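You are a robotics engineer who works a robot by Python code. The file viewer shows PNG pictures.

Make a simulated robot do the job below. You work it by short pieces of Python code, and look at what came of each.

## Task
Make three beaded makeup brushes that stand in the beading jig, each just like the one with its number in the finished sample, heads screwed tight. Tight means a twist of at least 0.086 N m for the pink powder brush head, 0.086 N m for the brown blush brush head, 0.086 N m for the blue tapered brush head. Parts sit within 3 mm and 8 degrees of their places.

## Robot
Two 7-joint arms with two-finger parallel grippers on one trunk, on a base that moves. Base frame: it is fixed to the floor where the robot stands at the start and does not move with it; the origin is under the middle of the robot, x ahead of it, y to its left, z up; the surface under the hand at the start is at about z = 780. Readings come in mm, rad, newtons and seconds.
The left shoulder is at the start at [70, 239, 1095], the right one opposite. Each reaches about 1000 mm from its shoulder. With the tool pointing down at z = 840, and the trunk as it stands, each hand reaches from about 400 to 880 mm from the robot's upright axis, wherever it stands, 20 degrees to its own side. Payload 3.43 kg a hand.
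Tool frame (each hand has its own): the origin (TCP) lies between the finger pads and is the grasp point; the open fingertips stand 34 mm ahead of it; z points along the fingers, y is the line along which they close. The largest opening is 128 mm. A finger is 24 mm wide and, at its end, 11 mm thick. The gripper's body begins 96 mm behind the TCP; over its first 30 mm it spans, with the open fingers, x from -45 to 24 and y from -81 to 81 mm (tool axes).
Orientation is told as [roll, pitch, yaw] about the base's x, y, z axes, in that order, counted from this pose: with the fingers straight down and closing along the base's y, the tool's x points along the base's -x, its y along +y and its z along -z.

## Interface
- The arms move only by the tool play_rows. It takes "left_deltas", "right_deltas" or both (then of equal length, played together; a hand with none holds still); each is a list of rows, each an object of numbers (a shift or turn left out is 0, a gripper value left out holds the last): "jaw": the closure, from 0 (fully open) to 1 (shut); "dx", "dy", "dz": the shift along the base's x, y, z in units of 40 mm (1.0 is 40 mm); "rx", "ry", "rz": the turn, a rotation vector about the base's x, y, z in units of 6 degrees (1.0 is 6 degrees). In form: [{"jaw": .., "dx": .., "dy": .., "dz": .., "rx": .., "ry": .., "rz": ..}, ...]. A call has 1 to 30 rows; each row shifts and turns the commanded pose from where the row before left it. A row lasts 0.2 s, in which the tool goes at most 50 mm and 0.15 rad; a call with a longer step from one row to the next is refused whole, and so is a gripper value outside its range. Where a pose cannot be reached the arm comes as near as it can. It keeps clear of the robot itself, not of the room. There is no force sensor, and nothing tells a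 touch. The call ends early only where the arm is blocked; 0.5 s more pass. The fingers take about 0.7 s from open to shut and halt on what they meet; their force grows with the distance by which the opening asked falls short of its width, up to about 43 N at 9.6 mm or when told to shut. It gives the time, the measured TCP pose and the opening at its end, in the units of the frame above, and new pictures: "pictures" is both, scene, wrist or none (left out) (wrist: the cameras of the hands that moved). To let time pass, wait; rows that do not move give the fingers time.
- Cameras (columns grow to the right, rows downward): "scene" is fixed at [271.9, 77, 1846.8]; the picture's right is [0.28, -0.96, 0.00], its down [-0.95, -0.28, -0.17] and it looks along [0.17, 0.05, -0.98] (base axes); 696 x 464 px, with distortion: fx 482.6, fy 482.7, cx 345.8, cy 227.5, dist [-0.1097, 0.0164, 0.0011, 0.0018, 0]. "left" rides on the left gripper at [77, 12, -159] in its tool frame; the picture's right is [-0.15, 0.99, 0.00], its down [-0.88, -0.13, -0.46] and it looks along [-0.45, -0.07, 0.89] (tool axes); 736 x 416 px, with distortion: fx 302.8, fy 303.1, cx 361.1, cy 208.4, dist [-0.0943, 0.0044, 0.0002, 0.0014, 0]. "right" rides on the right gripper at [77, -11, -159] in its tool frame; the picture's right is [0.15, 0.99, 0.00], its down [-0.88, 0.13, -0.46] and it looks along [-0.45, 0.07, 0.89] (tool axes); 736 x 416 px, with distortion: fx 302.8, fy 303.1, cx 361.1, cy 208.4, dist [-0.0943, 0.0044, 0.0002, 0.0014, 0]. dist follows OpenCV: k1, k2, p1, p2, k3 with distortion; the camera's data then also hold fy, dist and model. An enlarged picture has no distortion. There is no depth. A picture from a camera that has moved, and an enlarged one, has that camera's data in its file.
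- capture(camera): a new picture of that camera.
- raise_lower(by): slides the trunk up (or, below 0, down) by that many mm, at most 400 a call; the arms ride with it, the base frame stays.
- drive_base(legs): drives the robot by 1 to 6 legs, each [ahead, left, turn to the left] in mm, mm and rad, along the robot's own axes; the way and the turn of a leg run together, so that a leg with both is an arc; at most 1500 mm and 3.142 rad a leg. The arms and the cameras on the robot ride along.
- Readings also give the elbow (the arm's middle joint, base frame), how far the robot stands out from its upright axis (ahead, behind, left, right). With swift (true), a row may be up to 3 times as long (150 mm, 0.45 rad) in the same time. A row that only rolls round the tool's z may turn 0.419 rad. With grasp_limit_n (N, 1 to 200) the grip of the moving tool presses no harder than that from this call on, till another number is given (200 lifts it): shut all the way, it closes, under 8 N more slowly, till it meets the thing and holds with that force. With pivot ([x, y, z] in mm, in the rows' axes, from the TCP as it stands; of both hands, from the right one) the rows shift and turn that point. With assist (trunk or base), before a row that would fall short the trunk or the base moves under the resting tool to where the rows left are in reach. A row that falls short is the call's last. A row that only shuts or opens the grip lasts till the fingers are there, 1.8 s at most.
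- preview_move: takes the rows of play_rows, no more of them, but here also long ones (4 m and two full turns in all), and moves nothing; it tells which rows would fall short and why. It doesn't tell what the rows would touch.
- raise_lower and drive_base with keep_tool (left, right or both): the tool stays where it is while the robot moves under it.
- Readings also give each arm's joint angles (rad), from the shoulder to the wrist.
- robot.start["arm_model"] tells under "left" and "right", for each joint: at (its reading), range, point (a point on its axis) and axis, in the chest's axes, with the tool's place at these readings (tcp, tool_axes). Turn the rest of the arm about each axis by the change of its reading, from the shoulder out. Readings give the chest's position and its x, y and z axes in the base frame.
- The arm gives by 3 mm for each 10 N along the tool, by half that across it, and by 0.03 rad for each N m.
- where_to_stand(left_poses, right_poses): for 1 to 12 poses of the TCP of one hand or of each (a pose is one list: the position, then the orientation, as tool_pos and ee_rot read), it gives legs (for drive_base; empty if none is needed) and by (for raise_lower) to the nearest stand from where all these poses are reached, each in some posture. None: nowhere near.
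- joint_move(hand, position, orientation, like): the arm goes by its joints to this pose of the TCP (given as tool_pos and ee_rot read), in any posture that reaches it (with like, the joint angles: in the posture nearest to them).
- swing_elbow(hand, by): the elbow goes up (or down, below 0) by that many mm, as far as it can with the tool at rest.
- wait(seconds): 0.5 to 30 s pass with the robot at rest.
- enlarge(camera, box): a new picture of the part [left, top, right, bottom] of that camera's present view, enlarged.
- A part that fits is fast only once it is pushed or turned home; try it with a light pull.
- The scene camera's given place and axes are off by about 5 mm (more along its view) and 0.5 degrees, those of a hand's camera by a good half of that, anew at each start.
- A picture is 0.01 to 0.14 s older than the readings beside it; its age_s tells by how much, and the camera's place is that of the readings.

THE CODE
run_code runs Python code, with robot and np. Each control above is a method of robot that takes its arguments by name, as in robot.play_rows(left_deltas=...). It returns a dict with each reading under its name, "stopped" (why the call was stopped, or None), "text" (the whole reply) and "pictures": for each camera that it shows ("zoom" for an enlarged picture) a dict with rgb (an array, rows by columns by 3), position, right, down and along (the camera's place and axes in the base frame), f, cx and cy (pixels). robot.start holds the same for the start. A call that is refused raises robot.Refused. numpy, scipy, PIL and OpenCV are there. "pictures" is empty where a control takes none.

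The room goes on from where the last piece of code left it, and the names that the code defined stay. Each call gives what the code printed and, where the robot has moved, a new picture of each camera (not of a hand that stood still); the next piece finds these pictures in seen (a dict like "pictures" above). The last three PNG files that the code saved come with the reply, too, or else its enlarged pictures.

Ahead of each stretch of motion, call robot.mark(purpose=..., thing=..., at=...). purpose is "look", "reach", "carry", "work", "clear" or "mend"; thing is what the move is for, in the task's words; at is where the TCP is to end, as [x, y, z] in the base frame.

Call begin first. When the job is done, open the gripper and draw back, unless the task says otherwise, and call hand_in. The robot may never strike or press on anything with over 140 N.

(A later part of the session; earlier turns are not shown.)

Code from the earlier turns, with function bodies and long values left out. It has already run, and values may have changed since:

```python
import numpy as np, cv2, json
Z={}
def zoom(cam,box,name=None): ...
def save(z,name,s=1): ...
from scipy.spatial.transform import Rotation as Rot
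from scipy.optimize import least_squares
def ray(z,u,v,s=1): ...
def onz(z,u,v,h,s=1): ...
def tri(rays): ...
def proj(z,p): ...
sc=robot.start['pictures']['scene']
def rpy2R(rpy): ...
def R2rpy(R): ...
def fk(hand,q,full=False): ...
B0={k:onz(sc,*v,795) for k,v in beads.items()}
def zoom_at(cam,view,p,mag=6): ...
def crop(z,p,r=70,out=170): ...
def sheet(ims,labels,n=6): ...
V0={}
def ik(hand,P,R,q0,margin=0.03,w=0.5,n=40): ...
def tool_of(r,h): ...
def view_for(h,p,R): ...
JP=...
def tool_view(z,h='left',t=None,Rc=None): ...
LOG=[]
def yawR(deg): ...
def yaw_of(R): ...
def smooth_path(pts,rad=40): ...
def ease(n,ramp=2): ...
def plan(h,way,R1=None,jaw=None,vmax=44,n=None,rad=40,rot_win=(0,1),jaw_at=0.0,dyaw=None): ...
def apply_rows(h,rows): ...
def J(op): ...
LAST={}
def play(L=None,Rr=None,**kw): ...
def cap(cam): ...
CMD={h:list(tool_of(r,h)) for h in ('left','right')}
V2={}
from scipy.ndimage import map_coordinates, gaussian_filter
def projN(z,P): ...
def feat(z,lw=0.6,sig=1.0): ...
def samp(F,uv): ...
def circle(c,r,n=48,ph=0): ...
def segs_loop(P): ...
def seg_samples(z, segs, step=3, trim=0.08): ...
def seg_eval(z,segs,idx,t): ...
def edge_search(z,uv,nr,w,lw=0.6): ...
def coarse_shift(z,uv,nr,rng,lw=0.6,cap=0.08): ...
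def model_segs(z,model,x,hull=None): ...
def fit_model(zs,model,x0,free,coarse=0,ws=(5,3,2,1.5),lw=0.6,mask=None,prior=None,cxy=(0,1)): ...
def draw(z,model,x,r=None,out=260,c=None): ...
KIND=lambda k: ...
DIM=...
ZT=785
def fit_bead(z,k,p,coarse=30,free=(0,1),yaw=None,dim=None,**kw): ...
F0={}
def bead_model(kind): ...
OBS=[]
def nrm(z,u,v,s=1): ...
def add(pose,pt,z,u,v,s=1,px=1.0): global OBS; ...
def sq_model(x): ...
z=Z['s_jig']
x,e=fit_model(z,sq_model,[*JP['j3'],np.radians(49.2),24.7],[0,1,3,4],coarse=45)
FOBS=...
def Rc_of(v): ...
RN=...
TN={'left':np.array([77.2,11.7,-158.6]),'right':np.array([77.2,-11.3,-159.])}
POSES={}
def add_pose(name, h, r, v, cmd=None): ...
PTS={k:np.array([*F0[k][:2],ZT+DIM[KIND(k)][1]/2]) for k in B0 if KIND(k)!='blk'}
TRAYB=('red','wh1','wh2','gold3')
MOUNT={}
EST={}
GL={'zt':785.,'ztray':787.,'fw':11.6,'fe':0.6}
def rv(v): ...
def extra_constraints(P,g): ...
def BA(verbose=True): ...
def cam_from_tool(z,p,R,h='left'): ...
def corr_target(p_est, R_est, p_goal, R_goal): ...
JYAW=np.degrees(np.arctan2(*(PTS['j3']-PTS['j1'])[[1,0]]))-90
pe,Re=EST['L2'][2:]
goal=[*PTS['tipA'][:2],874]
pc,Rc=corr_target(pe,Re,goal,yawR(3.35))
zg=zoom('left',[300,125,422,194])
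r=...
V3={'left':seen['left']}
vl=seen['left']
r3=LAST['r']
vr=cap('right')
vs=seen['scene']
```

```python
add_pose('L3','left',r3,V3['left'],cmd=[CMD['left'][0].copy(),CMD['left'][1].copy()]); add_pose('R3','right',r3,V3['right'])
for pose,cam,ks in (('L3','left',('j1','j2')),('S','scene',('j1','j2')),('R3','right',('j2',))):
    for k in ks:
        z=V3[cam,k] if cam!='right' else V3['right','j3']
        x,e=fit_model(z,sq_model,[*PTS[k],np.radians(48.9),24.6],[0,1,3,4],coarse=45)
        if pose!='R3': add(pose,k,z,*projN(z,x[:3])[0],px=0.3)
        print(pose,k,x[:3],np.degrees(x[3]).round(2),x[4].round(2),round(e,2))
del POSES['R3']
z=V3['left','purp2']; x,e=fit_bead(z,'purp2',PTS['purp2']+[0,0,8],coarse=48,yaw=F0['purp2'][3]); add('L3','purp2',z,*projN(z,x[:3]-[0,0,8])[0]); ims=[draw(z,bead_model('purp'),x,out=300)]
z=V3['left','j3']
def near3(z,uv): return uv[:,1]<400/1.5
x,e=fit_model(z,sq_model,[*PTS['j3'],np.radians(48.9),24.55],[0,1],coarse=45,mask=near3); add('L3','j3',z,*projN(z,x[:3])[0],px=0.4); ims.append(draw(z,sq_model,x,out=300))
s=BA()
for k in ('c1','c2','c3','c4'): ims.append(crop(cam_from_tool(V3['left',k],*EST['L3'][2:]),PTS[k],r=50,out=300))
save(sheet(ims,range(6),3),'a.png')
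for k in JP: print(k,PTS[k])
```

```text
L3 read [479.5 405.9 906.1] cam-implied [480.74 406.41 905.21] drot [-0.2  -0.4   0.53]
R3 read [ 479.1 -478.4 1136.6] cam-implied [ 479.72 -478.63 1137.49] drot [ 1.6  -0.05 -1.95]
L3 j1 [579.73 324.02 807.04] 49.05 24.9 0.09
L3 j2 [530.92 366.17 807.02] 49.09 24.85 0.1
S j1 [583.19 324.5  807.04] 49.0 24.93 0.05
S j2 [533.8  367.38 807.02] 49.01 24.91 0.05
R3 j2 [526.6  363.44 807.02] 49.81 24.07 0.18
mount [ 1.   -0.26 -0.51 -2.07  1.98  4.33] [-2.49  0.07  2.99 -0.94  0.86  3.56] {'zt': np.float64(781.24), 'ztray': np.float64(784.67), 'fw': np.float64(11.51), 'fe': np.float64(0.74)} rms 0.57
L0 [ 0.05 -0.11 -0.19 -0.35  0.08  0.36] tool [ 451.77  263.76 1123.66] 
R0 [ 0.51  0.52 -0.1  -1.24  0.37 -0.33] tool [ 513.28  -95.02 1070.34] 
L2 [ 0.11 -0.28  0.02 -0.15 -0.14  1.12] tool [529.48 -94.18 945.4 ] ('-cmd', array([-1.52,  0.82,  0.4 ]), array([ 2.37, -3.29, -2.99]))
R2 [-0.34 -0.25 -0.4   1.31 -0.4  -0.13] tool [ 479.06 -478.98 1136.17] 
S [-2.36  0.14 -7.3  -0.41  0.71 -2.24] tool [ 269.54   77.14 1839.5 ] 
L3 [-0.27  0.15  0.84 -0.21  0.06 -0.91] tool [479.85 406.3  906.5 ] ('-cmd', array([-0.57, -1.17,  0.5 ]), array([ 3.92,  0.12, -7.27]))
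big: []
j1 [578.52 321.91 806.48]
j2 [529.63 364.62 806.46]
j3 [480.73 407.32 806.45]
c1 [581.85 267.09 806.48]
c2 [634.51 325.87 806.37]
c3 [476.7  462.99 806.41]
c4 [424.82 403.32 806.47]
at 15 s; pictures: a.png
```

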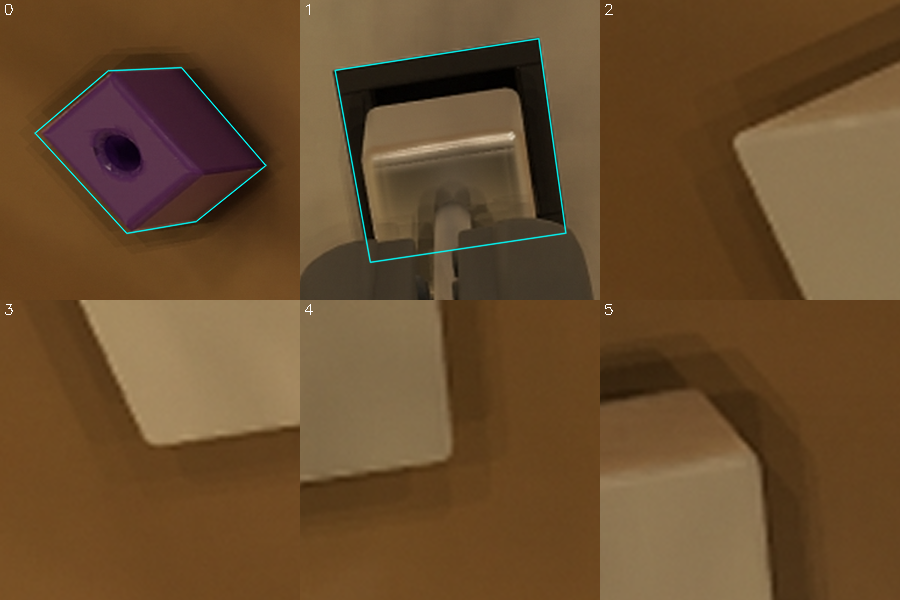

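```python
JYAW=np.degrees(np.arctan2(*(PTS['j3']-PTS['j1'])[[1,0]]))-90
JIG={'c':PTS['j2'].copy(),'yaw':np.radians(JYAW),'pitch':np.linalg.norm(PTS['j3']-PTS['j1'])/2,'fs':24.68}
def sock(i):
    a=JIG['yaw']+np.pi/2; return JIG['c']+(i-2)*JIG['pitch']*np.array([np.cos(a),np.sin(a),0])
def frame_segs(ids=(1,2,3)):
    return sum([segs_loop(circle(sock(i),JIG['fs']/np.sqrt(2),4,JIG['yaw']+np.pi/4)) for i in ids],[])
def with_cam(z,pos,Rc):
    v=dict(z); v.update(position=np.array(pos),right=Rc[:,0],down=Rc[:,1],along=Rc[:,2]); return v
def reg_far(z,pos,Rc,ids=(1,2,3),coarse=25,mask=None):
    # register a far camera by a shift across its line of sight
    v=with_cam(z,pos,Rc); d=JIG['c']-pos; d/=np.linalg.norm(d); e1=np.cross(d,Rc[:,1]); e1/=np.linalg.norm(e1); e2=np.cross(d,e1)
    sg=frame_segs(ids)
    m=lambda x:(None,[(a+x[0]*e1+x[1]*e2,b+x[0]*e1+x[1]*e2) for a,b in sg])
    x,e=fit_model(v,m,[0,0],[0,1],coarse=coarse,mask=mask)
    return with_cam(z,pos-x[0]*e1-x[1]*e2,Rc),x,e
sph=np.array([[np.cos(a)*np.cos(b),np.sin(a)*np.cos(b),np.sin(b)] for a in np.arange(16)*np.pi/8 for b in np.radians([-90,-67,-45,-22,0,22,45,67,90])])
def foot_model(x):
    c=np.array(x[:3]); yaw,s,h,r=x[3:7]
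    B=np.array([[a*(s/2-r),b*(s/2-r),t] for a in(-1,1) for b in(-1,1) for t in (r,h-r)])
    V=(B[:,None]+r*sph[None]).reshape(-1,3)
    return c+V@rv([0,0,yaw]).T,[]
zl=with_cam(V3['left','j3'],*EST['L3'][:2])
zs,xs,es=reg_far(V3['scene','j3'],*EST['S'][:2],ids=(1,2),coarse=6)
zr,xr,er=reg_far(V3['right','j3'],*EST['R2'][:2],ids=(1,2,3))
print(xs,es,xr,er)
def mk(z,uv):
    if z is zl: return uv[:,1]<395/1.5
    if z is zs: return uv[:,1]>305/1.5
    return np.ones(len(uv),bool)
x0=[*sock(3)[:2],817.5,JIG['yaw'],17.3,20,1.5]
x,e=fit_model([zl,zs,zr],foot_model,x0,[0,1,2,3,4,5,6],mask=mk,coarse=15,ws=(6,4,3,2,1.5))
print(x,np.degrees(x[3]),e,sock(3),JYAW)
save(sheet([draw(z,foot_model,x,out=400) for z in (zl,zs,zr)],'lsr',3),'a.png')
```

```text
[-0.01  0.01] 0.07440355095098622 [0.13 0.51] 0.18663398711722173
[479.6  406.25 816.89   0.84  18.21  18.83   1.65] 48.27947999272102 0.20951306873099998 [480.73 407.33 806.46] 48.86673211523089
at 15 s; pictures: a.png
```

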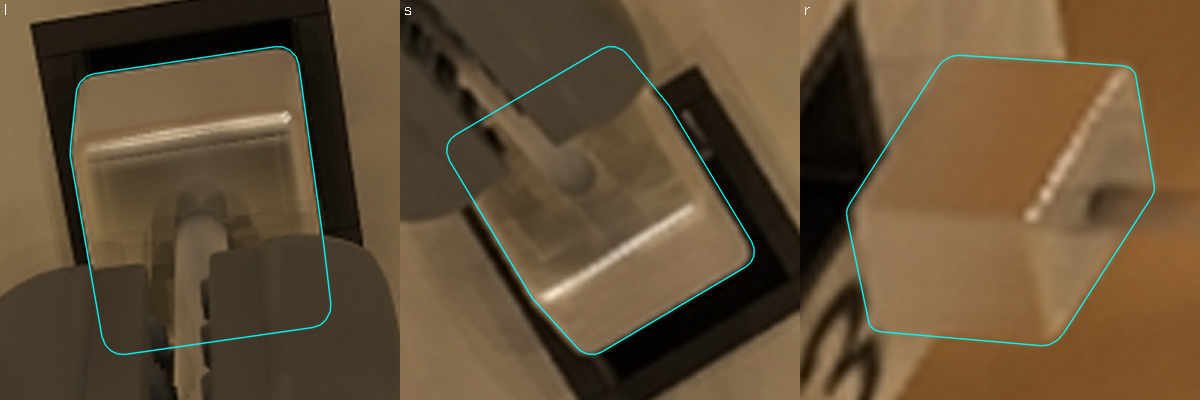

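```python
FOOT=[18.1,19.0,1.6]
def tool_now(r=None):
    r=LAST['r'] if r is None else r
    v=cap('left'); p1,R1=tool_of(r,'left'); R2=Rc_of(v)@RN['left'].T; p2=v['position']-R2@TN['left']
    return (p1+p2)/2,Rot.from_matrix([R1,R2]).mean().as_matrix(),v
def finger_mask_tool(z,uv,p,R,op,extra=None):
    # True where the picture is not covered by the fingers
    ok=np.ones(len(uv),bool)
    for sy in(-1,1):
        V=[[sx*13.5,sy*(op/2+d),t] for sx in(-1,1) for d,t in((-0.5,35.5),(12.5,35.5),(14,0),(21,-3),(24,-90),(-0.5,-90))]
        H=cv2.convexHull(projN(z,p+np.array(V)@R.T).astype(np.float32))
        ok&=np.array([cv2.pointPolygonTest(H,(float(a),float(b)),True)<-3 for a,b in uv])
    return ok
def outside(z,uv,V,m=3):
    H=cv2.convexHull(projN(z,V).astype(np.float32))
    return np.array([cv2.pointPolygonTest(H,(float(a),float(b)),True)<-m for a,b in uv])
def locate(occ=(),ids=(1,2,3),show=False):
    # tool pose from the sockets' frames in the left camera; occ: vertex sets that hide them
    p,R,v=tool_now(); op=LAST['r']['left_opening']; pv=cam_from_tool(v,p,R); zs=[]; ZZ={}
    for i in ids:
        z=zoom_at('left',pv,sock(i))
        if z is not None: ZZ[i]=z; zs.append(cam_from_tool(z,p,R))
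    sg=frame_segs(); A=np.array([s[0] for s in sg]); B=np.array([s[1] for s in sg])
    def m(x):
        dR=rv(x[3:]/1000); f=lambda X:p+(X-p-x[:3])@dR
        return None,list(zip(f(A),f(B)))
    def mk(z,uv):
        ok=finger_mask_tool(z,uv,p,R,op)
        for V in occ: ok&=outside(z,uv,V,5)
        return ok
    # coarse on the picture with the most free edge
    cnt=[]
    for z in zs:
        idx,t=seg_samples(z,sg); uv,_=seg_eval(z,sg,idx,t); ins=(uv[:,0]>0)&(uv[:,0]<736)&(uv[:,1]>0)&(uv[:,1]<416); cnt.append((mk(z,uv)&ins).sum())
    zs=[zs[i] for i in np.argsort(cnt)[::-1]]
    mk2=lambda z,uv:mk(z,uv)&(uv[:,0]>0)&(uv[:,0]<736)&(uv[:,1]>0)&(uv[:,1]<416)
    x,e=fit_model(zs,m,np.zeros(6),range(6),coarse=20,ws=(7,4,2,1.5),mask=mk2,prior=lambda y:y/np.array([.6,.6,.6,1.3,1.3,1.3])*0.8)
    pe,Re=p+x[:3],rv(x[3:]/1000)@R
    print('locate: d',x,'res',round(e,2),'n',cnt,'tool',pe,'-cmd',pe-CMD['left'][0],1000*Rot.from_matrix(Re@CMD['left'][1].T).as_rotvec(),'rpy',1000*R2rpy(Re)[:2],round(yaw_of(Re),2))
    ZZ={i:cam_from_tool(z,pe,Re) for i,z in ZZ.items()}
    return pe,Re,ZZ,cam_from_tool(v,pe,Re)
def foot_occ(p,zb):
    return foot_model([p[0],p[1],zb-1,JIG['yaw'],20,22,1])[0]
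def side_views(pt,pe,Re,occ=()):
    op=LAST['r']['left_opening']; out=[]
    for cam,key in (('scene','S'),('right','R2')):
        v=with_cam(robot.start['pictures'][cam],*EST[key][:2]); z=zoom_at(cam,v,pt)
        def mk(z,uv):
            H,W=z['rgb'].shape[:2]
            ok=finger_mask_tool(z,uv,pe,Re,op)&(uv[:,0]>0)&(uv[:,0]<W)&(uv[:,1]>0)&(uv[:,1]<H)
            for V in occ: ok&=outside(z,uv,V,2)
            return ok
        zz,x,e=reg_far(z,*EST[key][:2],coarse=6 if cam=='scene' else 12,mask=mk); print(cam,'reg',x,round(e,2)); out.append(zz)
    return out
def measure_foot(i,zb,use_scene=True):
    p0=CMD['left'][0]; occ=[foot_occ(p0,zb)]
    pe,Re,ZZ,v=locate(occ); op=LAST['r']['left_opening']
    zs,zr=side_views(sock(i)+[0,0,10],pe,Re,occ); zl=ZZ[i]
    def mk(z,uv):
        return finger_mask_tool(z,uv,pe,Re,op)
    use=[zl,zs,zr] if use_scene else [zl,zr]
    x,e=fit_model(use,foot_model,[*pe[:2],zb,JIG['yaw'],*FOOT],[0,1,2,3],mask=mk,coarse=12,ws=(5,3,2,1.5))
    print('foot-socket',x[:3]-sock(i),'dyaw',round(np.degrees(x[3]-JIG['yaw']),2),'res',round(e,2),'in tool',Re.T@(x[:3]-pe))
    save(sheet([draw(z,foot_model,x,out=400,r=rr) for z,rr in ((zl,130),(zs,60),(zr,50))],'lsr',3),'a.png')
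    return x,pe,Re
pe,Re=EST['L3'][2:]
print('foot in tool',Re.T@(x[:3]-pe))
def shift_about(pt,dpos,dR,pe):
    # commanded pose for moving a held point by dpos and turning by dR about it
    return CMD['left'][0]+dpos+(dR@(pe-pt)-(pe-pt)), dR@CMD['left'][1]
dR=rv([-0.0039,0,JIG['yaw']-x[3]])
pc,Rc=shift_about(x[:3],sock(3)+[0,0,2.0]-x[:3],dR,pe)
robot.mark(purpose="carry",thing="first brush rod into socket 3 of the beading jig",at=[480.7,407.3,882])
r=play(plan('left',[pc],Rc,n=2))
x,pe,Re=measure_foot(3,808.5)
```

```text
foot in tool [ 0.46 -0.09 89.61]
t 16.2 stop None pos [479.9 408.4 898.9] err [-1.65 -0.49  1.33] roterr(mrad) [ 5.41 -1.3  -8.88] open 2.5 chest 1395.0 q [0.965, 1.126, -1.522, 1.874, -1.991, 1.183, -1.463]
locate: d [  3.95   2.24   0.23 -33.58  35.3    0.91] res 0.41 n [np.int64(269), np.int64(318), np.int64(181)] tool [483.71 410.72 898.27] -cmd [2.16 1.82 0.7 ] [-28.23  35.37  -7.46] rpy [ 5.8  47.43] 49.02
scene reg [-0.06 -0.01] 0.1
right reg [0.26 0.11] 0.13
foot-socket [3.19 4.4  2.  ] dyaw 0.52 res 0.44 in tool [-5.16 -0.02 89.67]
at 16 s; pictures: scene, left, a.png
```

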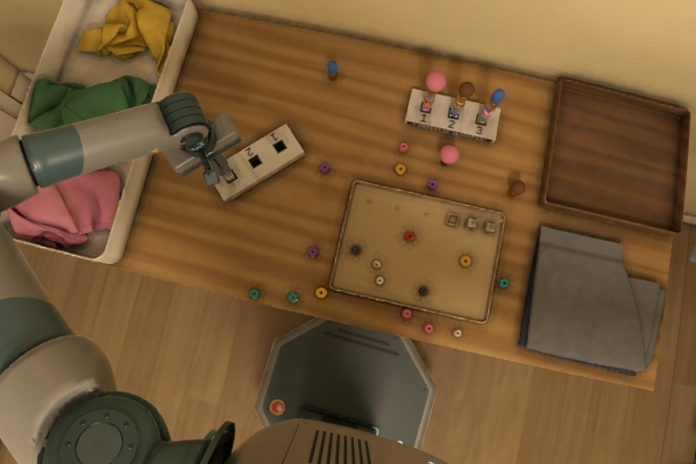

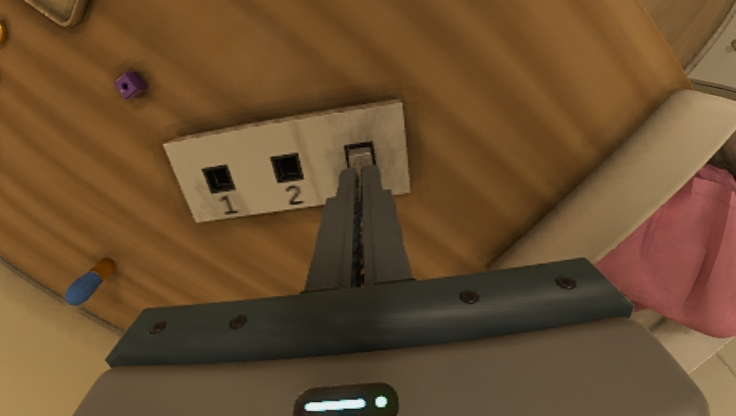

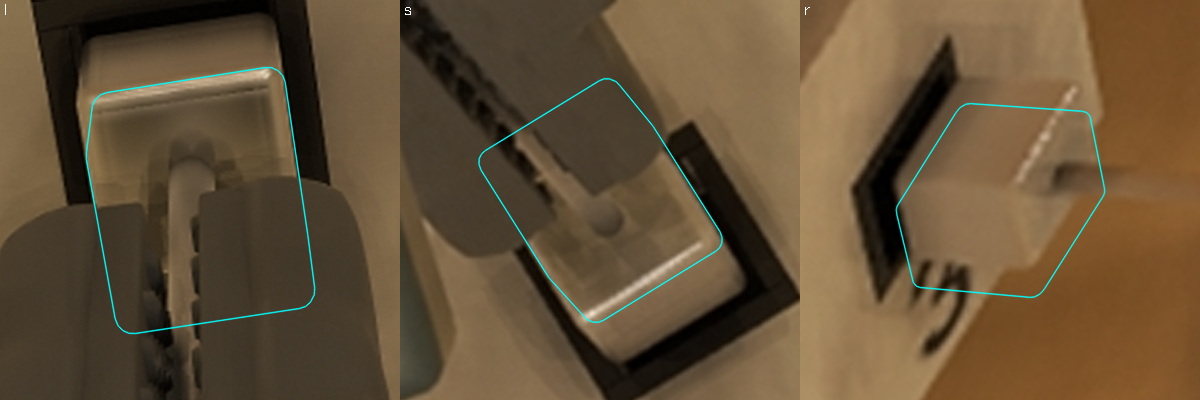

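```python
def fit_model(zs,model,x0,free,coarse=0,ws=(5,3,2,1.5),lw=0.6,mask=None,prior=None,cxy=(0,1),info=None):
    if isinstance(zs,dict): zs=[zs]
    x=np.array(x0,float); free=list(free)
    def inside(z,uv):
        H,W=z['rgb'].shape[:2]; ok=(uv[:,0]>3)&(uv[:,0]<W-4)&(uv[:,1]>3)&(uv[:,1]<H-4)
        return ok if mask is None else ok&mask(z,uv)
    if coarse:
        z=zs[0]; sg,h=model_segs(z,model,x); idx,t=seg_samples(z,sg); uv,nr=seg_eval(z,sg,idx,t); m=inside(z,uv)
        if m.sum()>5:
            D=coarse_shift(z,uv[m],nr[m],coarse,lw,cap=0.15); Jm=[]
            for k in cxy:
                y=x.copy(); y[k]+=1; Jm.append((seg_eval(z,model_segs(z,model,y,h)[0],idx,t)[0]-uv)[m].mean(0))
            x[list(cxy)]+=np.linalg.solve(np.array(Jm).T,D)
    for w in ws:
        data=[]
        for z in zs:
            sg,h=model_segs(z,model,x); idx,t=seg_samples(z,sg); uv,nr=seg_eval(z,sg,idx,t); m=inside(z,uv)
            if m.sum()==0: continue
            idx,t,uv,nr=idx[m],t[m],uv[m],nr[m]
            e,g=edge_search(z,uv,nr,w,lw)
            data.append((z,h,idx,t,e,nr))
            data[-1]+=(np.clip(g/0.08,0,1)*(g>0.012),)
        def res(y): return np.concatenate([((seg_eval(z,model_segs(z,model,y,h)[0],idx,t)[0]-e)*nr).sum(1) for z,h,idx,t,e,nr,wt in data])
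        W0=np.concatenate([d[-1] for d in data]); r0=res(x); Jm=[]; Jp=[]
        p0=prior(x) if prior is not None else np.zeros(0)
        for k in free:
            y=x.copy(); y[k]+=1e-3; Jm.append((res(y)-r0)/1e-3); Jp.append((prior(y)-p0)/1e-3 if prior is not None else p0)
        Jm=np.array(Jm).T; Jp=np.array(Jp).T.reshape(len(p0),len(free)); d=np.zeros(len(free))
        for c in (w,w/2,w/3,max(0.4,w/4),max(0.4,w/4),max(0.4,w/4)):
            rr=r0+Jm@d; Wt=W0/(1+(rr/c)**2)**2*0.25
            H=Jm.T@(Wt[:,None]*Jm)+Jp.T@Jp+1e-3*np.eye(len(free))
            d=-np.linalg.solve(H,Jm.T@(Wt*r0)+Jp.T@p0)
        x[free]+=d
    rr=(r0+Jm@d)[W0>0.2]
    if info is not None: info['sd']=np.sqrt(np.diag(np.linalg.inv(H))); info['n']=len(rr); info['in']=float(np.mean(np.abs(rr)<0.7))
    return x,float(np.median(np.abs(rr))) if len(rr) else 9.
def locate(occ=(),ids=(1,2,3),show=False):
    p,R,v=tool_now(); op=LAST['r']['left_opening']; pv=cam_from_tool(v,p,R); zs=[]; ZZ={}
    for i in ids:
        z=zoom_at('left',pv,sock(i))
        if z is not None: ZZ[i]=z; zs.append(cam_from_tool(z,p,R))
    sg=frame_segs(); A=np.array([s[0] for s in sg]); B=np.array([s[1] for s in sg])
    def m(x):
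        dR=rv(x[3:]/1000); f=lambda X:p+(X-p-x[:3])@dR
        return None,list(zip(f(A),f(B)))
    def mk(z,uv):
        ok=finger_mask_tool(z,uv,p,R,op)
        for V in occ: ok&=outside(z,uv,V,5)
        return ok&(uv[:,0]>0)&(uv[:,0]<736)&(uv[:,1]>0)&(uv[:,1]<416)
    cnt=[]
    for z in zs:
        idx,t=seg_samples(z,sg); uv,_=seg_eval(z,sg,idx,t); cnt.append(int(mk(z,uv).sum()))
    zs=[zs[i] for i in np.argsort(cnt)[::-1]]; inf={}
    x,e=fit_model(zs,m,np.zeros(6),range(6),coarse=14,ws=(8,6,4,2,1.5),mask=mk,prior=lambda y:y/np.array([.6,.6,.6,1.3,1.3,1.3]),info=inf)
    pe,Re=p+x[:3],rv(x[3:]/1000)@R
    print('locate: d',x,'res',round(e,2),'inl',round(inf['in'],2),'n',cnt,'\n   tool',pe,'-cmd',pe-CMD['left'][0],1000*Rot.from_matrix(Re@CMD['left'][1].T).as_rotvec(),'rp(mrad)',1000*R2rpy(Re)[:2],'yaw',round(yaw_of(Re),2))
    ZZ={i:cam_from_tool(z,pe,Re) for i,z in ZZ.items()}
    return pe,Re,ZZ,cam_from_tool(v,pe,Re)
x,pe,Re=measure_foot(3,808.5)
```

```text
locate: d [ 0.88 -0.53 -0.49 -0.07 -0.19 -0.19] res 0.5 inl 0.52 n [269, 318, 181] 
   tool [480.64 407.95 897.56] -cmd [-0.91 -0.94 -0.01] [ 5.42  0.01 -8.46] rp(mrad) [ 1.   -1.15] yaw 48.95
scene reg [-0.06 -0.01] 0.1
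right reg [0.25 0.04] 0.11
foot-socket [-0.41  0.33  1.98] dyaw 0.04 res 0.36 in tool [ 0.53 -0.05 89.11]
at 16 s; pictures: a.png
```

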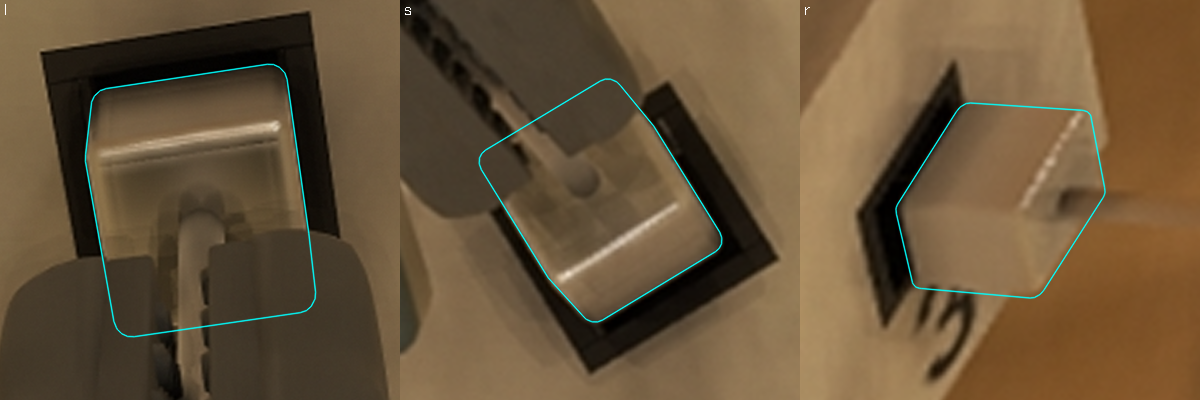

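```python
d=sock(3)-x[:3]
rows=[dict(dx=d[0]/40,dy=d[1]/40,dz=-0.8/40),dict(dz=-2.2/40),dict(dz=-3/40)]
r=play(rows)
x,pe,Re=measure_foot(3,802.5)
```

```text
t 17.2 stop None pos [480.4 408.  891.9] err [-1.56 -0.57  0.33] roterr(mrad) [ 6.93 -2.61 -8.88] open 2.5 chest 1395.0 q [0.956, 1.121, -1.524, 1.861, -1.998, 1.173, -1.464]
locate: d [ 0.37 -0.47 -0.26  0.02  0.14 -0.64] res 0.86 inl 0.49 n [270, 315, 160] 
   tool [481.17 408.07 891.27] -cmd [-0.79 -0.5  -0.3 ] [ 7.41 -1.69 -8.37] rp(mrad) [ 1.01 -3.77] yaw 48.96
scene reg [-0.06 -0.01] 0.1
right reg [ 0.46 -0.04] 0.13
foot-socket [-0.3   0.06 -2.75] dyaw -0.27 res 0.42 in tool [ 1.33  0.01 87.55]
at 17 s; pictures: scene, left, a.png
```

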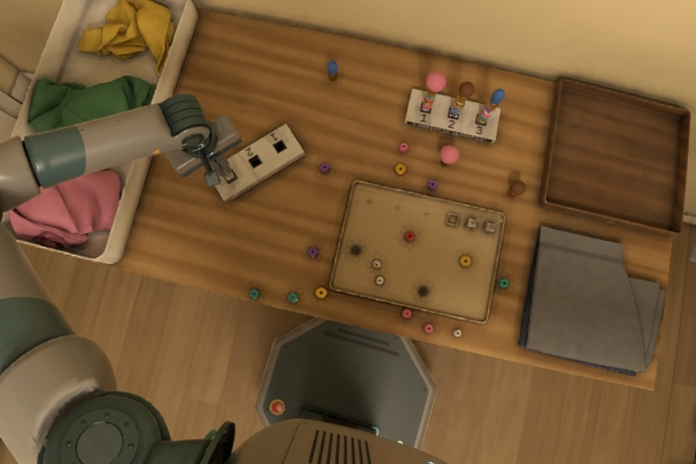

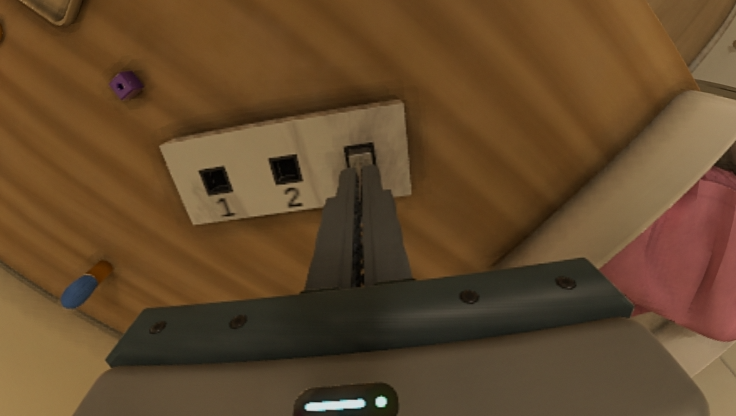

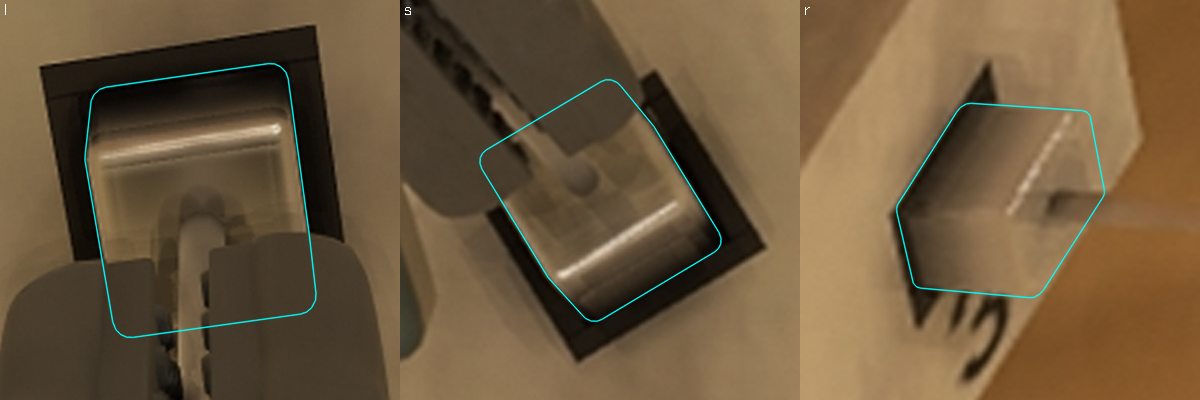

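```python
pe,Re,ZZ,v=locate([foot_occ(CMD['left'][0],802)])
def frame_m(i,size,dz=0): return lambda x:(None,segs_loop(circle(sock(i)+[0,0,dz],size/np.sqrt(2),4,JIG['yaw']+np.pi/4)))
ims=[draw(ZZ[i],frame_m(i,JIG['fs']),None,out=420,r=130) for i in (1,2,3)]
for i in (1,2):
    z=dict(ZZ[i]); z['rgb']=np.clip(z['rgb'].astype(float)*2.5,0,255).astype(np.uint8)
    ims.append(draw(z,lambda x:(None,frame_m(i,18.7)(0)[1]+frame_m(i,18.7,-14)(0)[1]),None,out=420,r=130))
    x_,e=fit_model(ZZ[i],sq_model,[*sock(i),JIG['yaw'],24.6],[0,1,3,4],coarse=10); print(x_[:3]-sock(i),np.degrees(x_[3]-JIG['yaw']),x_[4],e)
save(sheet(ims,range(5),3),'a.png')
```

```text
locate: d [ 0.37 -0.47 -0.26  0.02  0.14 -0.65] res 0.84 inl 0.49 n [270, 332, 177] 
   tool [481.17 408.07 891.27] -cmd [-0.79 -0.5  -0.3 ] [ 7.41 -1.69 -8.37] rp(mrad) [ 1.01 -3.77] yaw 48.96
[-0.04  0.28  0.  ] -0.04333806543447686 25.07682562041016 0.07140353422768787
[0.09 0.21 0.  ] -0.06730757026683484 25.03515589682047 0.08900515327465154
at 17 s; pictures: a.png
```

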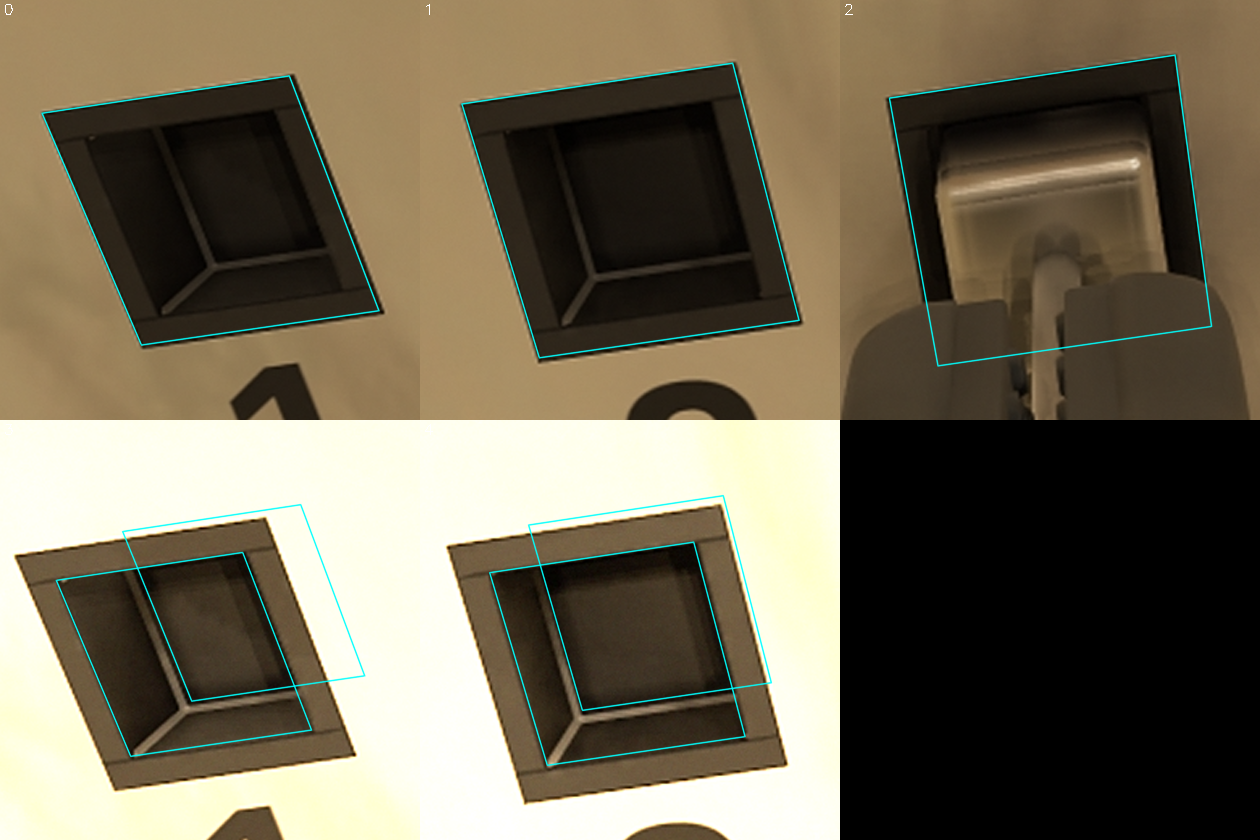

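```python
JIG['fs']=25.02
robot.mark(purpose="work",thing="press first brush rod home in socket 3",at=[480.7,407.3,882])
r=play([dict(dz=-4/40),dict(dz=-4/40),dict(dz=-2.5/40),dict(dz=-1.5/40)])
pe,Re,ZZ,v=locate([foot_occ(CMD['left'][0],793)])
zs,zr=side_views(sock(3)+[0,0,10],pe,Re,[foot_occ(pe,793)])
xm=[*sock(3)[:2],793.5,JIG['yaw'],*FOOT]
save(sheet([draw(z,foot_model,xm,out=400,r=rr) for z,rr in ((ZZ[3],130),(zs,60),(zr,50))]+[crop(z,sock(3),r=rr,out=400) for z,rr in ((ZZ[3],130),(zs,60),(zr,50))],'lsrlsr',3),'a.png')
```

```text
t 18.4 stop None pos [481.  408.4 882.9] err [-0.96 -0.17  3.33] roterr(mrad) [ 7.92  3.14 -7.89] open 2.5 chest 1395.2 q [0.946, 1.108, -1.527, 1.836, -2.0, 1.161, -1.473]
locate: d [ 0.43 -0.74  0.54 -0.41  0.05 -0.3 ] res 0.23 inl 0.99 n [277, 315, 94] 
   tool [481.47 408.11 883.36] -cmd [-0.49 -0.45  3.79] [ 7.19  3.63 -7.45] rp(mrad) [ 4.89 -0.13] yaw 49.01
scene reg [-0.09  0.03] 0.34
right reg [ 0.87 -0.56] 0.13
at 18 s; pictures: scene, left, a.png
```

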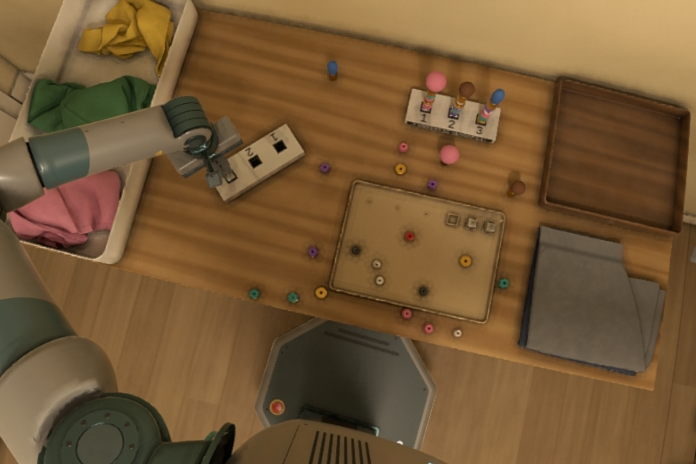

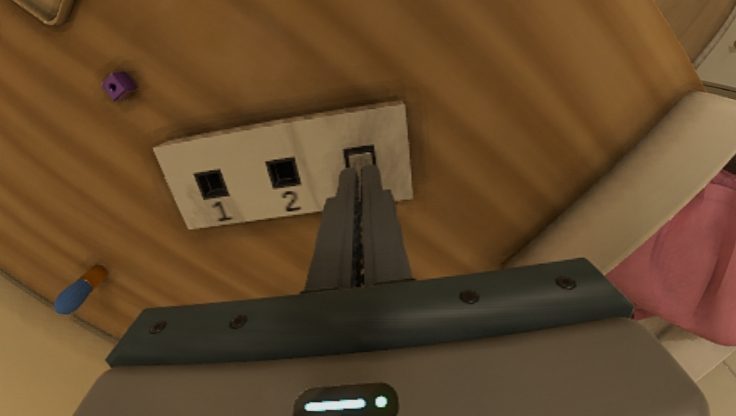

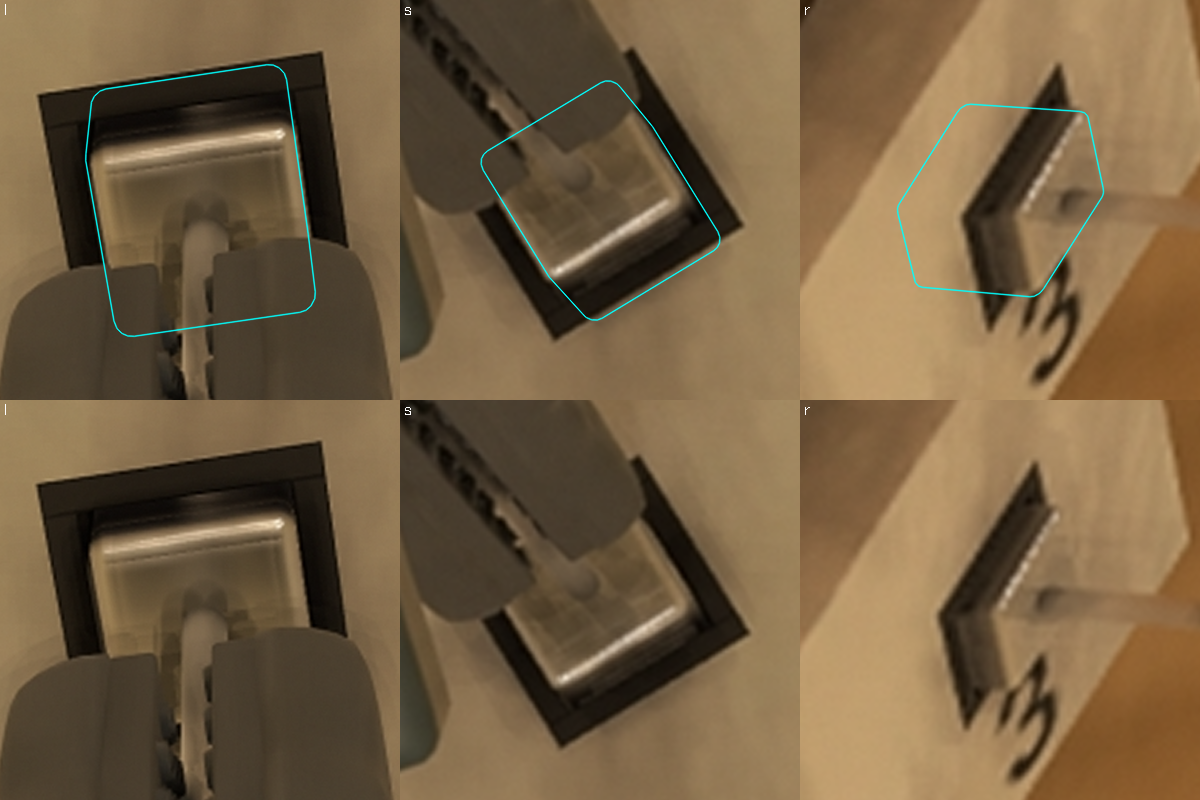

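```python
zr2=with_cam(V2['right','sample'],*EST['R2'][:2]); zs2=with_cam(Z['s_sample'],*EST['S'][:2]); zr0=with_cam(Z['r_sample'],*EST['R0'][:2]); zl0=with_cam(Z['l_sample'],*EST['L0'][:2])
# near-left corner of socket 1's frame in the sample
p,e=tri([ray(zs2,141,558,1.5),ray(zr0,871,303,1.5),ray(zl0,650,347,1.5)]); print(p,e)
p2,e=tri([ray(zs2,272,585,1.5),ray(zr0,766,296,1.5),ray(zl0,549,364,1.5)]); print(p2,e)
yaw=np.arctan2(*(p-p2)[[1,0]])-np.pi/2; c=(p+p2)/2+12.5*np.array([np.cos(yaw),np.sin(yaw),0]); print(c,np.degrees(yaw))
def m(x): return foot_model([*c[:2],c[2]-12.4,yaw,*FOOT])[0],segs_loop(circle(c,25/np.sqrt(2),4,yaw+np.pi/4))+segs_loop(circle(c+[0,0,6.2],17.2/np.sqrt(2),4,yaw+np.pi/4))
def m3(x): return foot_model([*sock(3)[:2],sock(3)[2]-12.4,JIG['yaw'],*FOOT])[0],frame_segs([3])+segs_loop(circle(sock(3)+[0,0,6.2],17.2/np.sqrt(2),4,JIG['yaw']+np.pi/4))
save(sheet([draw(z,m,None,out=400) for z in (zr2,zr0,zl0)]+[draw(z,m3,None,out=400) for z in (zr,ZZ[3],zs)],'abcdef',3),'a.png')
```

```text
[748.54  40.76 806.44] [0.28, 0.29, 0.25]
[750.26  15.57 806.17] [0.04, 0.28, 0.3]
[761.87  29.02 806.3 ] 3.902765292960386
at 18 s; pictures: a.png
```

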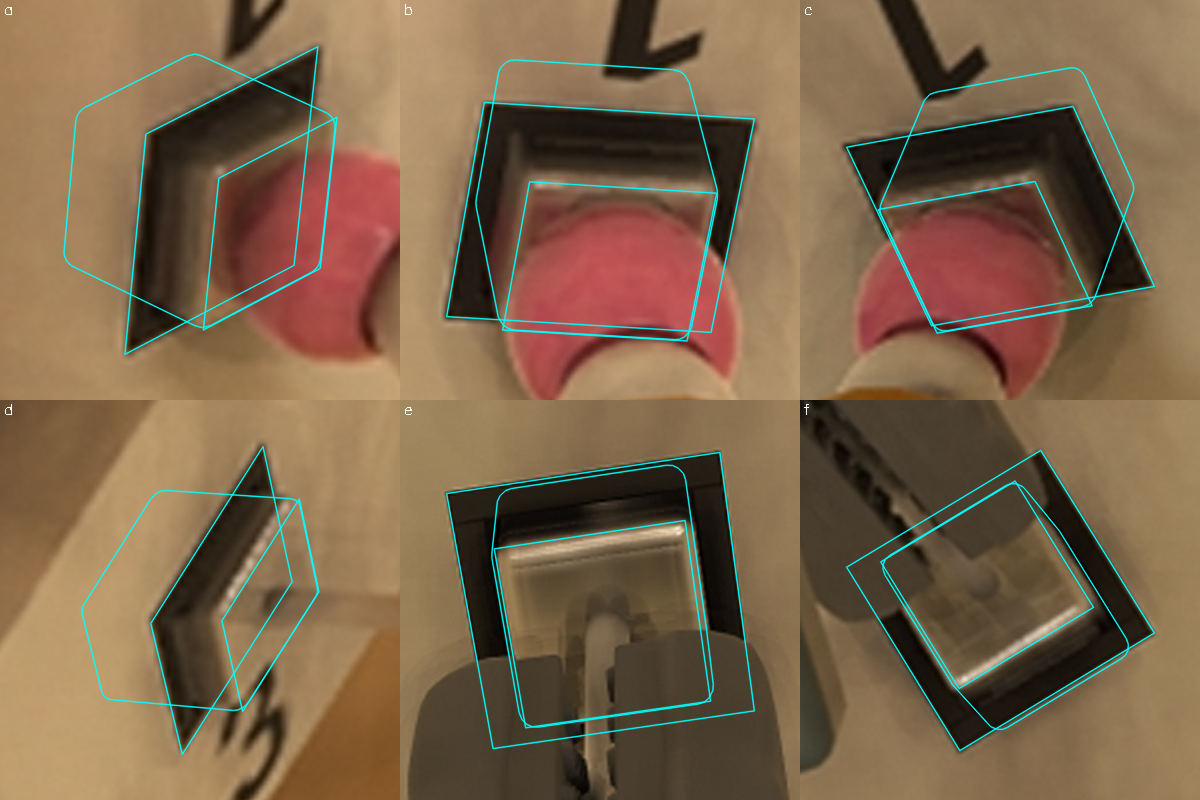

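```python
FOOTZ=sock(3)[2]-12.4
def fl(p): return [round(float(a),1) for a in p]
robot.mark(purpose="clear",thing="first brush rod",at=[481,407,950])
play([dict(dz=3/40),dict(jaw=J(26))])
goal=np.r_[PTS['tipB'][:2],874]
robot.mark(purpose="reach",thing="second brush rod",at=fl(goal))
pc=goal+[1.6,0.5,0]; p=CMD['left'][0]
rows=plan('left',[p+[0,0,95],pc+[0,0,100],pc],rv([-0.004,0.003,0.002])@yawR(3.35),rad=[45,55],rot_win=(0.12,0.85))
print(len(rows)); r=play(rows)
z=zoom('left',[300,115,422,184]); save(z,'a.png',1.5)
for t_,p_,R_,d_ in LOG: print(t_,d_['chest position'],d_['chest axes'][2])
```

```text
t 19.3 stop None pos [480.6 408.7 882.4] err [-1.36  0.13 -0.17] roterr(mrad) [-0.33 -0.31 -0.88] open 25.4 chest 1394.4 q [0.942, 1.114, -1.524, 1.84, -1.997, 1.152, -1.468]
19
t 24.3 stop None pos [ 532.4 -137.4  872.5] err [-0.42 -1.22 -1.5 ] roterr(mrad) [3.76 1.   0.52] open 25.4 chest 1395.3 q [1.084, -0.056, -1.676, 1.271, -2.021, 1.365, -1.681]
9.2 [4.1, -3.8, 1395.1] [0.0034, -0.0024, 1.0]
11.0 [4.0, -3.7, 1395.1] [0.0033, -0.0024, 1.0]
15.5 [3.7, -0.5, 1395.0] [0.0028, -0.0005, 1.0]
16.2 [3.7, -0.4, 1395.0] [0.0028, -0.0004, 1.0]
17.2 [3.6, -0.4, 1395.0] [0.0027, -0.0004, 1.0]
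18.4 [2.6, -0.8, 1395.2] [0.0018, -0.001, 1.0]
19.3 [4.3, -1.6, 1394.4] [0.0025, -0.0006, 1.0]
24.3 [3.8, -3.7, 1395.3] [0.0034, -0.0027, 1.0]
at 24 s; pictures: scene, left, a.png
```

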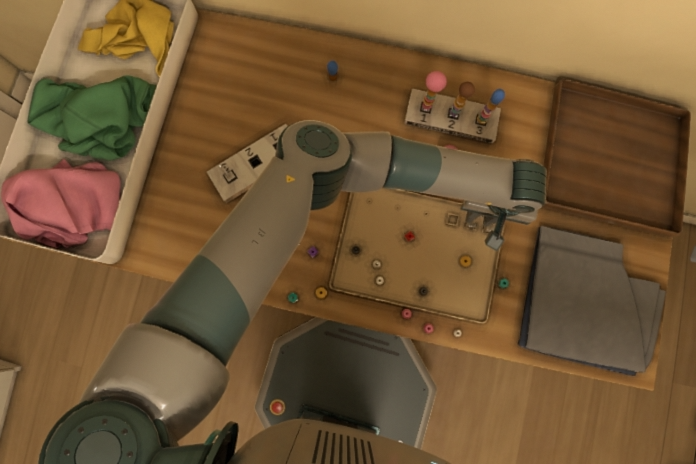

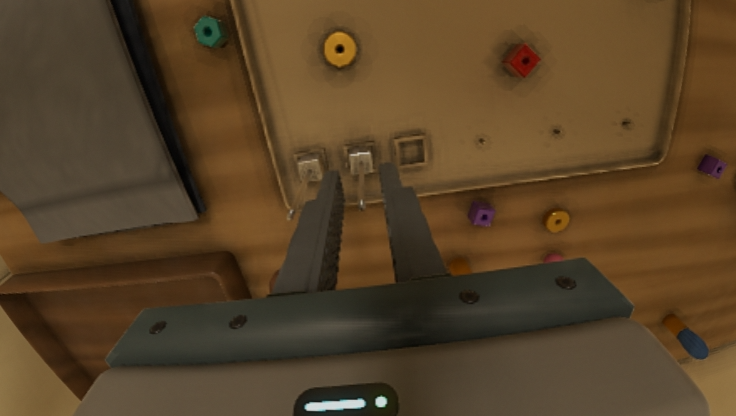

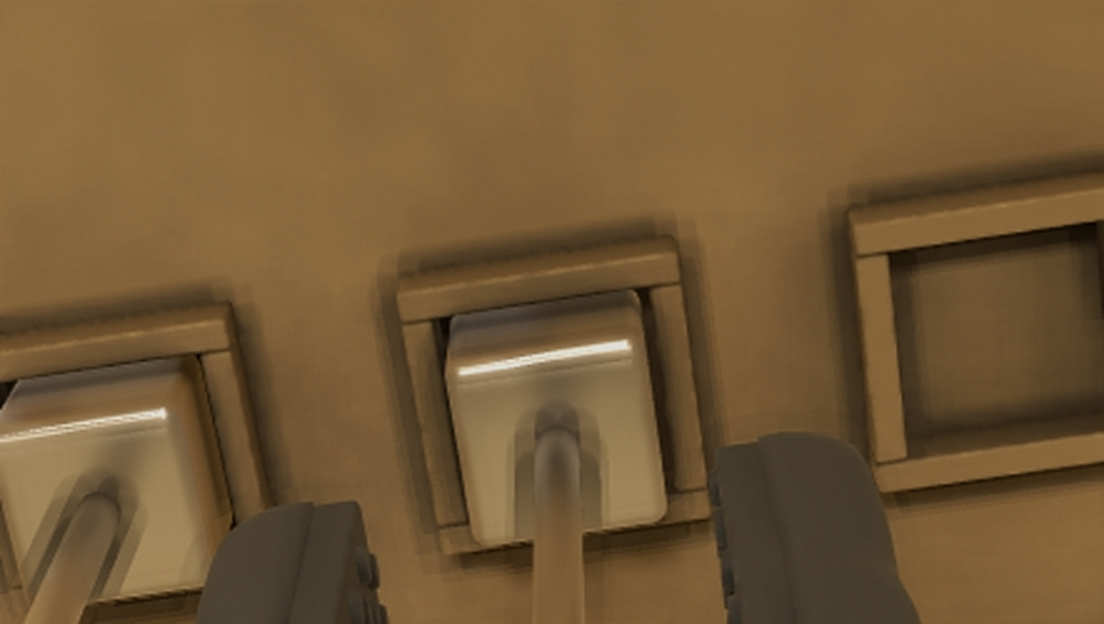

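```python
def tip_model(x): return None,segs_loop(circle(x[:3],abs(x[3]),14))
def find_tip(z,p,rng=25):
    # bright flat end of the rod: blob search then circle fit
    g=z['rgb'].astype(np.float32).sum(2); uv=projN(z,p)[0]; s=z['f']/((np.array(p)-z['position'])@z['along'])*1.1
    d=gaussian_filter(g,s*0.6)-gaussian_filter(g,s*1.2); yy,xx=np.mgrid[:g.shape[0],:g.shape[1]]
    d[np.hypot(xx-uv[0],yy-uv[1])>rng]=-1e9; j=np.unravel_index(np.argmax(d),d.shape)
    q=onz(z,j[1],j[0],p[2]); x,e=fit_model(z,tip_model,[*q,1.1],[0,1,3],ws=(3,2,1.5),lw=1.5)
    return x,e
p,R,v=tool_now(); pv=cam_from_tool(v,p,R)
z=cam_from_tool(zoom_at('left',pv,PTS['tipB']),p,R); x,e=find_tip(z,PTS['tipB'],35)
print(x,e,'tool',p,'rod-tool',x[:3]-p,'in tool',R.T@(x[:3]-p))
save(draw(z,tip_model,x,r=70,out=500),'a.png')
```

```text
[ 528.43 -136.54  881.58    1.32] 0.8758682244505829 tool [ 532.98 -136.69  872.4 ] rod-tool [-4.55  0.15  9.18] in tool [ 4.57  0.44 -9.16]
at 24 s; pictures: a.png
```

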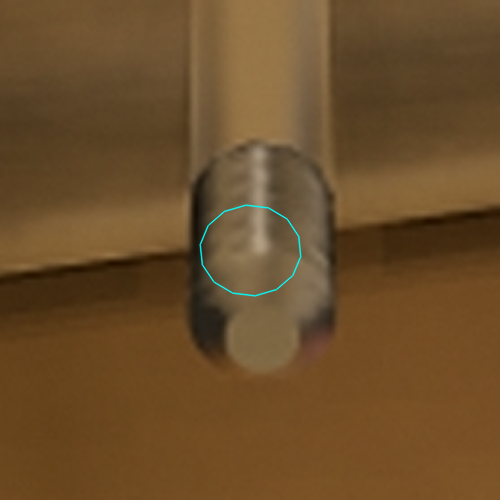

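```python
def tip_model(x):
    c=np.array(x[:3]); return np.r_[circle(c,1.05,24),circle(c-[0,0,1.6],2.2,24),circle(c-[0,0,7.5],2.2,24)],segs_loop(circle(c,1.05,12))
def find_tip(z,p,rng=30):
    return fit_model(z,tip_model,list(p),[0,1],coarse=rng,ws=(3,2,1.5),lw=1.2)
x,e=find_tip(z,PTS['tipB'],35); print(x,e,'in tool',R.T@(x[:3]-p)); save(draw(z,tip_model,x,r=70,out=400),'b.png')
r=play([{'jaw':1.0}])
def carry_rod(i,zoff):
    hov=np.r_[sock(i)[:2],806.5+3.5+zoff]; p=CMD['left'][0]
    robot.mark(purpose="carry",thing="brush rod into socket %d of the beading jig"%i,at=fl(hov))
    a=np.radians(JYAW); pc=hov+[0.8,0.8,0]+2.0*np.array([np.cos(a),np.sin(a),0])*XOFF
    rows=plan('left',[p+[0,0,60],pc+[0,0,35],pc],rv([-0.005,0,0.007])@yawR(JYAW),rad=[38,60],rot_win=(0.12,0.85),vmax=40)
    return play(rows)
XOFF=1
if 1.0<r['left_opening']<6:
    carry_rod(2,87.8); x,pe,Re=measure_foot(2,810)
```

```text
[ 530.76 -136.16  881.58] 0.838955114904906 in tool [ 2.22  0.68 -9.17]
t 25.0 stop None pos [ 532.5 -136.4  872.6] err [-0.32 -0.22 -1.4 ] roterr(mrad) [3.64 2.99 0.52] open 2.4 chest 1395.3 q [1.086, -0.056, -1.676, 1.271, -2.018, 1.365, -1.682]
t 28.8 stop None pos [531.4 367.8 897.7] err [-0.34  0.87 -0.1 ] roterr(mrad) [ 2.73  1.97 -2.89] open 2.4 chest 1394.4 q [1.018, 0.99, -1.515, 1.761, -1.958, 1.232, -1.456]
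locate: d [-0.09 -0.88  0.56 -0.43  0.05 -0.08] res 0.15 inl 0.99 n [251, 243, 256] 
   tool [531.73 367.78 898.66] -cmd [-0.01  0.85  0.86] [ 3.13  2.43 -2.02] rp(mrad) [0.6 3. ] yaw 49.15
scene reg [ 0.06 -0.07] 0.33
right reg [0.08 0.09] 0.23
foot-socket [1.47 2.46 2.01] dyaw 0.59 res 0.36 in tool [ 0.68 -0.03 90.2 ]
at 29 s; pictures: scene, left, b.png, a.png
```

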